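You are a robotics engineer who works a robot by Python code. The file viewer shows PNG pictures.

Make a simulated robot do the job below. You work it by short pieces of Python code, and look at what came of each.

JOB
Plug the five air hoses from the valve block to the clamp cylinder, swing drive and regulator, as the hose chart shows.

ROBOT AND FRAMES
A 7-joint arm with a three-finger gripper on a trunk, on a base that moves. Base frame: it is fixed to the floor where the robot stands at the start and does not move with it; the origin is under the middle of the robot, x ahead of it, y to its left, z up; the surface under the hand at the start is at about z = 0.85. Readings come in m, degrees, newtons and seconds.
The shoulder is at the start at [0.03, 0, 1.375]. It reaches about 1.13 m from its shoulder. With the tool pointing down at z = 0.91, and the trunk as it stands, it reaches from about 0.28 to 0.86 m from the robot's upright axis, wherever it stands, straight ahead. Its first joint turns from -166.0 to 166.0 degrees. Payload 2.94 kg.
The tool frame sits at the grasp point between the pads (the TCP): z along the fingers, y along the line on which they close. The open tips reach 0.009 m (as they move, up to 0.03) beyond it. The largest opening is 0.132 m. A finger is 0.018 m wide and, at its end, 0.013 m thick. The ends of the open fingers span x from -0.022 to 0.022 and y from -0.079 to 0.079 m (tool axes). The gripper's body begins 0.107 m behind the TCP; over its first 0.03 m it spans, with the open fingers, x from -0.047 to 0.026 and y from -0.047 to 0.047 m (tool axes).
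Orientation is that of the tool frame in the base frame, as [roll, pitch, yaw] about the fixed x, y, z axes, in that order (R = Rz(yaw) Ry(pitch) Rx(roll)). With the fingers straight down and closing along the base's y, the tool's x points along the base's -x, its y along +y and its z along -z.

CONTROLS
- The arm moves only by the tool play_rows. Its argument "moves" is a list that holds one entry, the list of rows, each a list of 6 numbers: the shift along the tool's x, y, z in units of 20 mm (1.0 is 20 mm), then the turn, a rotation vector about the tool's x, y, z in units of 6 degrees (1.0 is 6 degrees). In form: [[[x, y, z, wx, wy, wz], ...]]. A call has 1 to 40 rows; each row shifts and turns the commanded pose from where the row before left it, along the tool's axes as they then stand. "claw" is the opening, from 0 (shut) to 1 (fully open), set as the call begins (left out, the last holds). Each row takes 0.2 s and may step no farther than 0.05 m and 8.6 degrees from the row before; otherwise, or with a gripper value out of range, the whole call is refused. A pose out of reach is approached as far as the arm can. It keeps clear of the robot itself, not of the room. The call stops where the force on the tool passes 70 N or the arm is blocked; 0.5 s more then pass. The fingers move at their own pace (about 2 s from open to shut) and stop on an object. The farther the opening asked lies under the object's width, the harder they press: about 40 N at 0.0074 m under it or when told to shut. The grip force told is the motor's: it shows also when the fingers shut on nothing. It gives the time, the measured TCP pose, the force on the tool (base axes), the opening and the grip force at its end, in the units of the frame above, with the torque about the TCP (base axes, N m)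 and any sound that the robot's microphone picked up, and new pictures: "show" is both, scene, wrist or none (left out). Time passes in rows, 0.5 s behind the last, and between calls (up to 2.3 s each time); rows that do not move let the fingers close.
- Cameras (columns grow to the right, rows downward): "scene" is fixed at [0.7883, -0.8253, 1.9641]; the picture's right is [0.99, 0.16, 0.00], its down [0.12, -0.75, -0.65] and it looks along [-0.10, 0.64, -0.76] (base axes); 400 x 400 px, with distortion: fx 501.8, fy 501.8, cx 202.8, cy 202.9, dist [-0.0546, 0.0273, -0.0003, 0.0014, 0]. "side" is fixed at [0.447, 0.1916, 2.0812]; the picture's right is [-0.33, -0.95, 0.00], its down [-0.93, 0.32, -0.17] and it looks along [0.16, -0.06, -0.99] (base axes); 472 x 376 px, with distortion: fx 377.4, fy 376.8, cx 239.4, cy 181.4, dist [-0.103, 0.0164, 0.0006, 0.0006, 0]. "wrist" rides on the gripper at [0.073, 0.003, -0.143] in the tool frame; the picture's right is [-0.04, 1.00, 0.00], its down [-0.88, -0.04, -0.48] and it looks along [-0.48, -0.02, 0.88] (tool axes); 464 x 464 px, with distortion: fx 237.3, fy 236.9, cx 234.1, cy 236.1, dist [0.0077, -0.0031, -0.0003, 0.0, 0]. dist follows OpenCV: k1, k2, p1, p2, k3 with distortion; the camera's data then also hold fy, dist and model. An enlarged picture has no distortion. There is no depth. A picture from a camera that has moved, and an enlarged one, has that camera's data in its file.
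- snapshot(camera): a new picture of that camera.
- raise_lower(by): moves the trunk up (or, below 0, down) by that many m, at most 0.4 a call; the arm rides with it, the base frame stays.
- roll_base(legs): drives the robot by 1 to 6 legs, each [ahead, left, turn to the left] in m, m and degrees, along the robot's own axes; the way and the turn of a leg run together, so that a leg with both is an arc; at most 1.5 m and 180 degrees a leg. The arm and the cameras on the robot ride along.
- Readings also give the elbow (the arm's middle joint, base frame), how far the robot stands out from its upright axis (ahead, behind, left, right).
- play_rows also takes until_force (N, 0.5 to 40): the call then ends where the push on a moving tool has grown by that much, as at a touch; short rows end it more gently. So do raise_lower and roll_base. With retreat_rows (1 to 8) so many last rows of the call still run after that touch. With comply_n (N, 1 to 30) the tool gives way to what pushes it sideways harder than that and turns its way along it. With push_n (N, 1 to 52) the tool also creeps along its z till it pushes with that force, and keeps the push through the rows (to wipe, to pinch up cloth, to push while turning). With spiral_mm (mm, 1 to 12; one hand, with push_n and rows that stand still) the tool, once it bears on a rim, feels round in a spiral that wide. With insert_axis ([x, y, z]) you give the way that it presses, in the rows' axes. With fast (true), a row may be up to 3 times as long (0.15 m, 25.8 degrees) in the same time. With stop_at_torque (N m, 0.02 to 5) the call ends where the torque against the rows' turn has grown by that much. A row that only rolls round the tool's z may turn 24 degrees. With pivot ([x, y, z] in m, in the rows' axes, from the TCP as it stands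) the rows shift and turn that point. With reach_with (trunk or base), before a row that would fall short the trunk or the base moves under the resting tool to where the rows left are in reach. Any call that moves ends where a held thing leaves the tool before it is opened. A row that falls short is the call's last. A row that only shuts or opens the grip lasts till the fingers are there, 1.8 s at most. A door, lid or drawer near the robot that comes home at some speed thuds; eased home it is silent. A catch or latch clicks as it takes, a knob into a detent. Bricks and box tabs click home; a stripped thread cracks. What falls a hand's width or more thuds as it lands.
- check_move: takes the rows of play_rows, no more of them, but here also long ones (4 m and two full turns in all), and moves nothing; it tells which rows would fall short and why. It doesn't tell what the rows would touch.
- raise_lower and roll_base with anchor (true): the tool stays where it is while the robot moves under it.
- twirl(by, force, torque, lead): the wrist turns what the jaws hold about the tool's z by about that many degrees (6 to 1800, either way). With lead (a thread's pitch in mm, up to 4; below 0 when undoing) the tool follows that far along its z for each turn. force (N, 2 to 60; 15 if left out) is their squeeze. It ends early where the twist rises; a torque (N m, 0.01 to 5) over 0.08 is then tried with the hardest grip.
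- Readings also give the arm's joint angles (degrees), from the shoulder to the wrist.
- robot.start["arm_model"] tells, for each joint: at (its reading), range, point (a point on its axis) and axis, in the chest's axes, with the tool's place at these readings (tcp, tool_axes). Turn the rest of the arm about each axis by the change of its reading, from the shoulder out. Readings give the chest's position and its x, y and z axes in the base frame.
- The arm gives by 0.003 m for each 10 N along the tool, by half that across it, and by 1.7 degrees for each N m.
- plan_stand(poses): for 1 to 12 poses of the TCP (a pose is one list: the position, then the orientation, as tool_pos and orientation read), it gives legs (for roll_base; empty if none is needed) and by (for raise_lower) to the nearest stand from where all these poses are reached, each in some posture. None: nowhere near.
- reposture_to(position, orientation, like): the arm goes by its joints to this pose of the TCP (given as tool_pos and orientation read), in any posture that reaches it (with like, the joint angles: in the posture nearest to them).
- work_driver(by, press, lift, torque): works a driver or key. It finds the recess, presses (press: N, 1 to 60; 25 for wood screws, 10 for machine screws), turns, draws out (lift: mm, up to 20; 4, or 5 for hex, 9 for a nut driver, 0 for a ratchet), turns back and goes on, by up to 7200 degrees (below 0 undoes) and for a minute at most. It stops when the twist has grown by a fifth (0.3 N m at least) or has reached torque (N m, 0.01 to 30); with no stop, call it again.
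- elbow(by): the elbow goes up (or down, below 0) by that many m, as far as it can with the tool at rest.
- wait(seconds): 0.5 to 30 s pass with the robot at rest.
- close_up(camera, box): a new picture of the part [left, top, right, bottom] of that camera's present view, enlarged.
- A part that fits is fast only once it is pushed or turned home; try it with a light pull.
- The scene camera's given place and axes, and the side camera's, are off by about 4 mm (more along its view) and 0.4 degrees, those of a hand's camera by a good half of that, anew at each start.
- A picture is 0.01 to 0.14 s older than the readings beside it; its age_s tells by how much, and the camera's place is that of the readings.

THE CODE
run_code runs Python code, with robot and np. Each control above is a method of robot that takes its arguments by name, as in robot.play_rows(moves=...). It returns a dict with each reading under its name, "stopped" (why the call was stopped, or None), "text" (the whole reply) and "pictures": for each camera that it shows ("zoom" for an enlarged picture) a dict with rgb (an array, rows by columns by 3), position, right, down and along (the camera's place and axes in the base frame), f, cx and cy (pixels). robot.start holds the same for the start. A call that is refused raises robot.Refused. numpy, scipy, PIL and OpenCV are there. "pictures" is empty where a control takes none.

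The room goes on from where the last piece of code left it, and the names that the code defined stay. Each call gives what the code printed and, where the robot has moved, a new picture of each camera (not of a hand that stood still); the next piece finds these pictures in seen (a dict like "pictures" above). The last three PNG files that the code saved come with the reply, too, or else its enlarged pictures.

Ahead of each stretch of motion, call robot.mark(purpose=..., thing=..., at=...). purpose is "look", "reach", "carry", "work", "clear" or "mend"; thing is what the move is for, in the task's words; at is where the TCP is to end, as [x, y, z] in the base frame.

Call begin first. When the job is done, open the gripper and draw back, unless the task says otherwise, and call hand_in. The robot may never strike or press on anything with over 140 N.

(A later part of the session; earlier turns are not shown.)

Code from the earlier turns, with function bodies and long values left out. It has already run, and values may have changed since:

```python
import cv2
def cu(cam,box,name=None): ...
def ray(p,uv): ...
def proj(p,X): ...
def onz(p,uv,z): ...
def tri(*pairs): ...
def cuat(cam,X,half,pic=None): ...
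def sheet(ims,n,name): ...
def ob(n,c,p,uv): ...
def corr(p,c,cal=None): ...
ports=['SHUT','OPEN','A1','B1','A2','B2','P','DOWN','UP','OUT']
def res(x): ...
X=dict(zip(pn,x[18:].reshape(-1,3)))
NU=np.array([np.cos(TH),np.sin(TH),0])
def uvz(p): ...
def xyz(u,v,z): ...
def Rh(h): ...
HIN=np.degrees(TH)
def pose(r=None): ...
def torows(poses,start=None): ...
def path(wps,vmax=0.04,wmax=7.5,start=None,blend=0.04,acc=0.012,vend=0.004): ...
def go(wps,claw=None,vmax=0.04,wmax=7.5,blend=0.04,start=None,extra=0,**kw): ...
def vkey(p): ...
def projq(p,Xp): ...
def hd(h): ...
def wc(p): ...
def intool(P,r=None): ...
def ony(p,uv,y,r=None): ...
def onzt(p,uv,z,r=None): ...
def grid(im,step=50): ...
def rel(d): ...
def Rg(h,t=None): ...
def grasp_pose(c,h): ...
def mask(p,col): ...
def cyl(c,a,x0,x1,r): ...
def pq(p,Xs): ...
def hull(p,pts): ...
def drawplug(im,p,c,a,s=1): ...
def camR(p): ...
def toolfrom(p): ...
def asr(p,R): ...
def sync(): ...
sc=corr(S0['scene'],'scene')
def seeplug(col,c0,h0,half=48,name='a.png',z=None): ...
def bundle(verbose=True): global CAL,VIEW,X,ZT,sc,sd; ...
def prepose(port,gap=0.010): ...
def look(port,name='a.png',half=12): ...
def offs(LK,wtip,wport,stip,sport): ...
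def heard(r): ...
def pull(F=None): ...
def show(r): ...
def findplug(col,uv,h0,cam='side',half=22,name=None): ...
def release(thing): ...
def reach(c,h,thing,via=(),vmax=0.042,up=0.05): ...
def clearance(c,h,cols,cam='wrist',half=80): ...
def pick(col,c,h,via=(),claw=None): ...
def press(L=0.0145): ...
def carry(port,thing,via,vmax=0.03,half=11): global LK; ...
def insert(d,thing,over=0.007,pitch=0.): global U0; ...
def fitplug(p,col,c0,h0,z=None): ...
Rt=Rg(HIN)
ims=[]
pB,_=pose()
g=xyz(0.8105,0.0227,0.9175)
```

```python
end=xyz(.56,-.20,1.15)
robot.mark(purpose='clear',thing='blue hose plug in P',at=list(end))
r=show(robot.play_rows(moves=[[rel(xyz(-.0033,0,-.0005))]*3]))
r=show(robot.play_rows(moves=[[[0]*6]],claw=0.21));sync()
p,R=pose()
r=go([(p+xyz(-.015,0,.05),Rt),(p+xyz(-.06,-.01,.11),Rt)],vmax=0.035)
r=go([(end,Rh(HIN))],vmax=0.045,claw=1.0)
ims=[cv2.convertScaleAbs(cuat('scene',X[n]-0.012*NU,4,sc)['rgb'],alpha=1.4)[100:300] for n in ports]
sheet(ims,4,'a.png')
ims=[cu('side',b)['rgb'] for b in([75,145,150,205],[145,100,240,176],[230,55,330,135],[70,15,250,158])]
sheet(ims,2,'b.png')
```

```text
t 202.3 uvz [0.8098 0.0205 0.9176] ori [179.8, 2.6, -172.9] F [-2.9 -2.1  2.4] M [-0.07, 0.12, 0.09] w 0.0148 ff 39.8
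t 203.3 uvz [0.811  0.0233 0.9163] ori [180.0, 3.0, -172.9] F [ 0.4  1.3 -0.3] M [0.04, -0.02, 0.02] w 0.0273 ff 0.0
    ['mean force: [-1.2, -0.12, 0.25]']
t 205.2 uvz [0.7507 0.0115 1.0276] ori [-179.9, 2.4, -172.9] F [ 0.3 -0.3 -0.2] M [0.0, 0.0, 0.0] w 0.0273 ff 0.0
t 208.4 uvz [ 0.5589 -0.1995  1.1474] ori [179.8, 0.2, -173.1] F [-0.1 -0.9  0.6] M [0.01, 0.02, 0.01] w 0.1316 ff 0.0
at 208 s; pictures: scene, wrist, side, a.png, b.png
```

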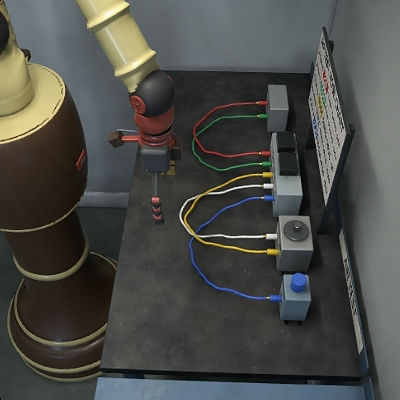

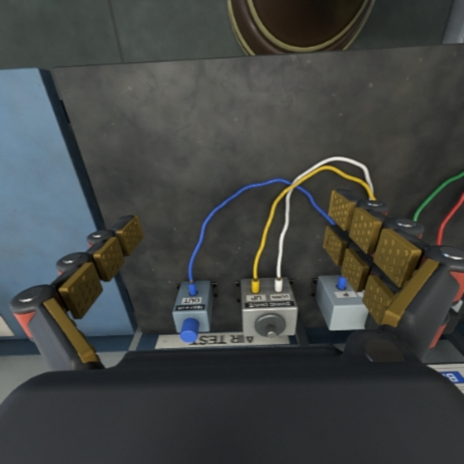

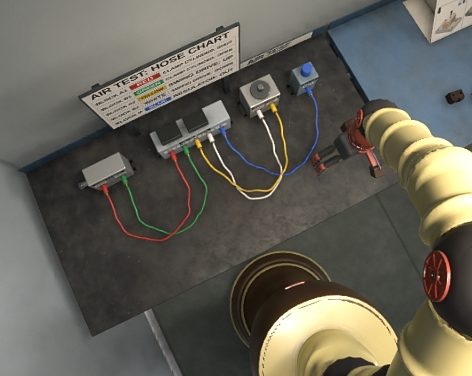

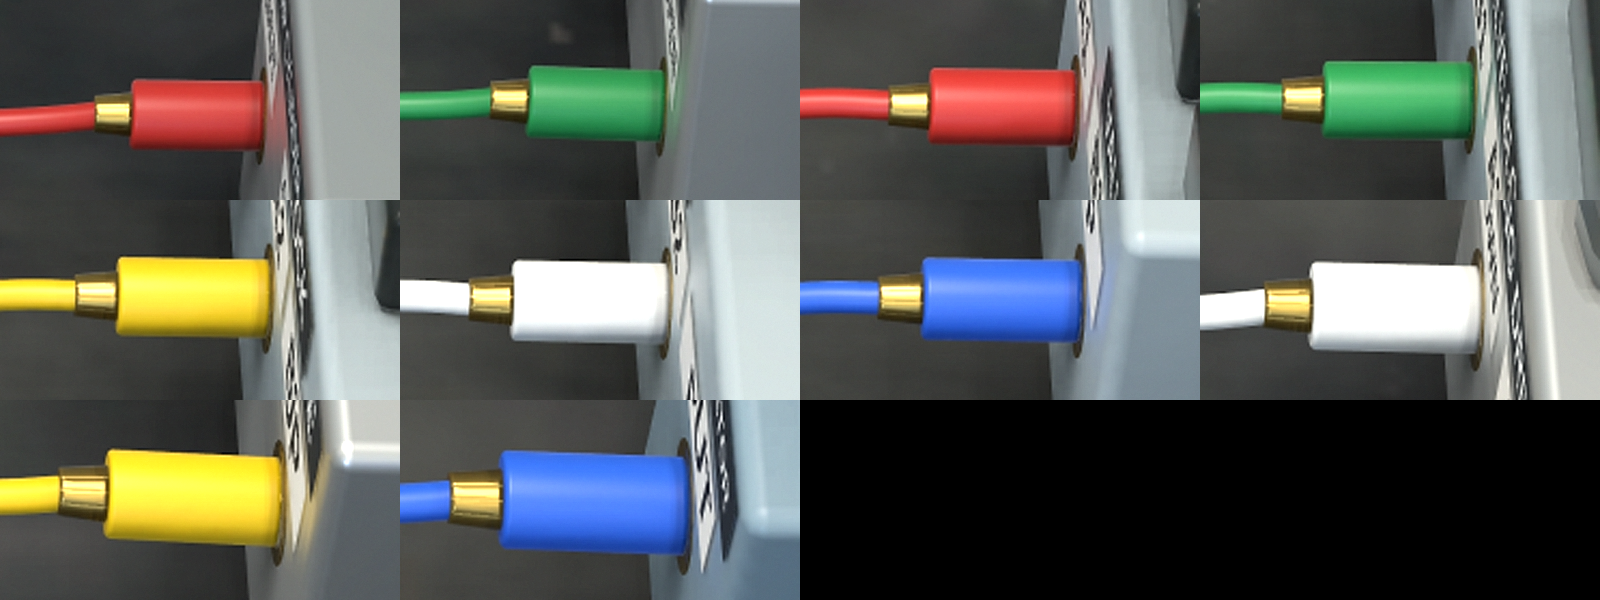

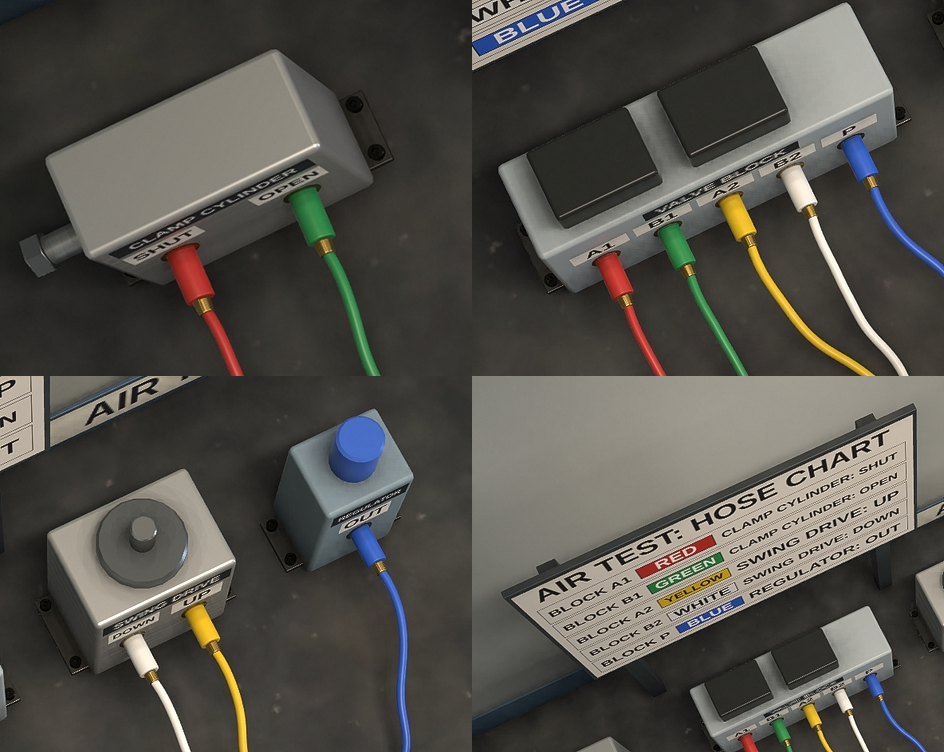

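Request:
hand_in()

```text
Handed in.
```

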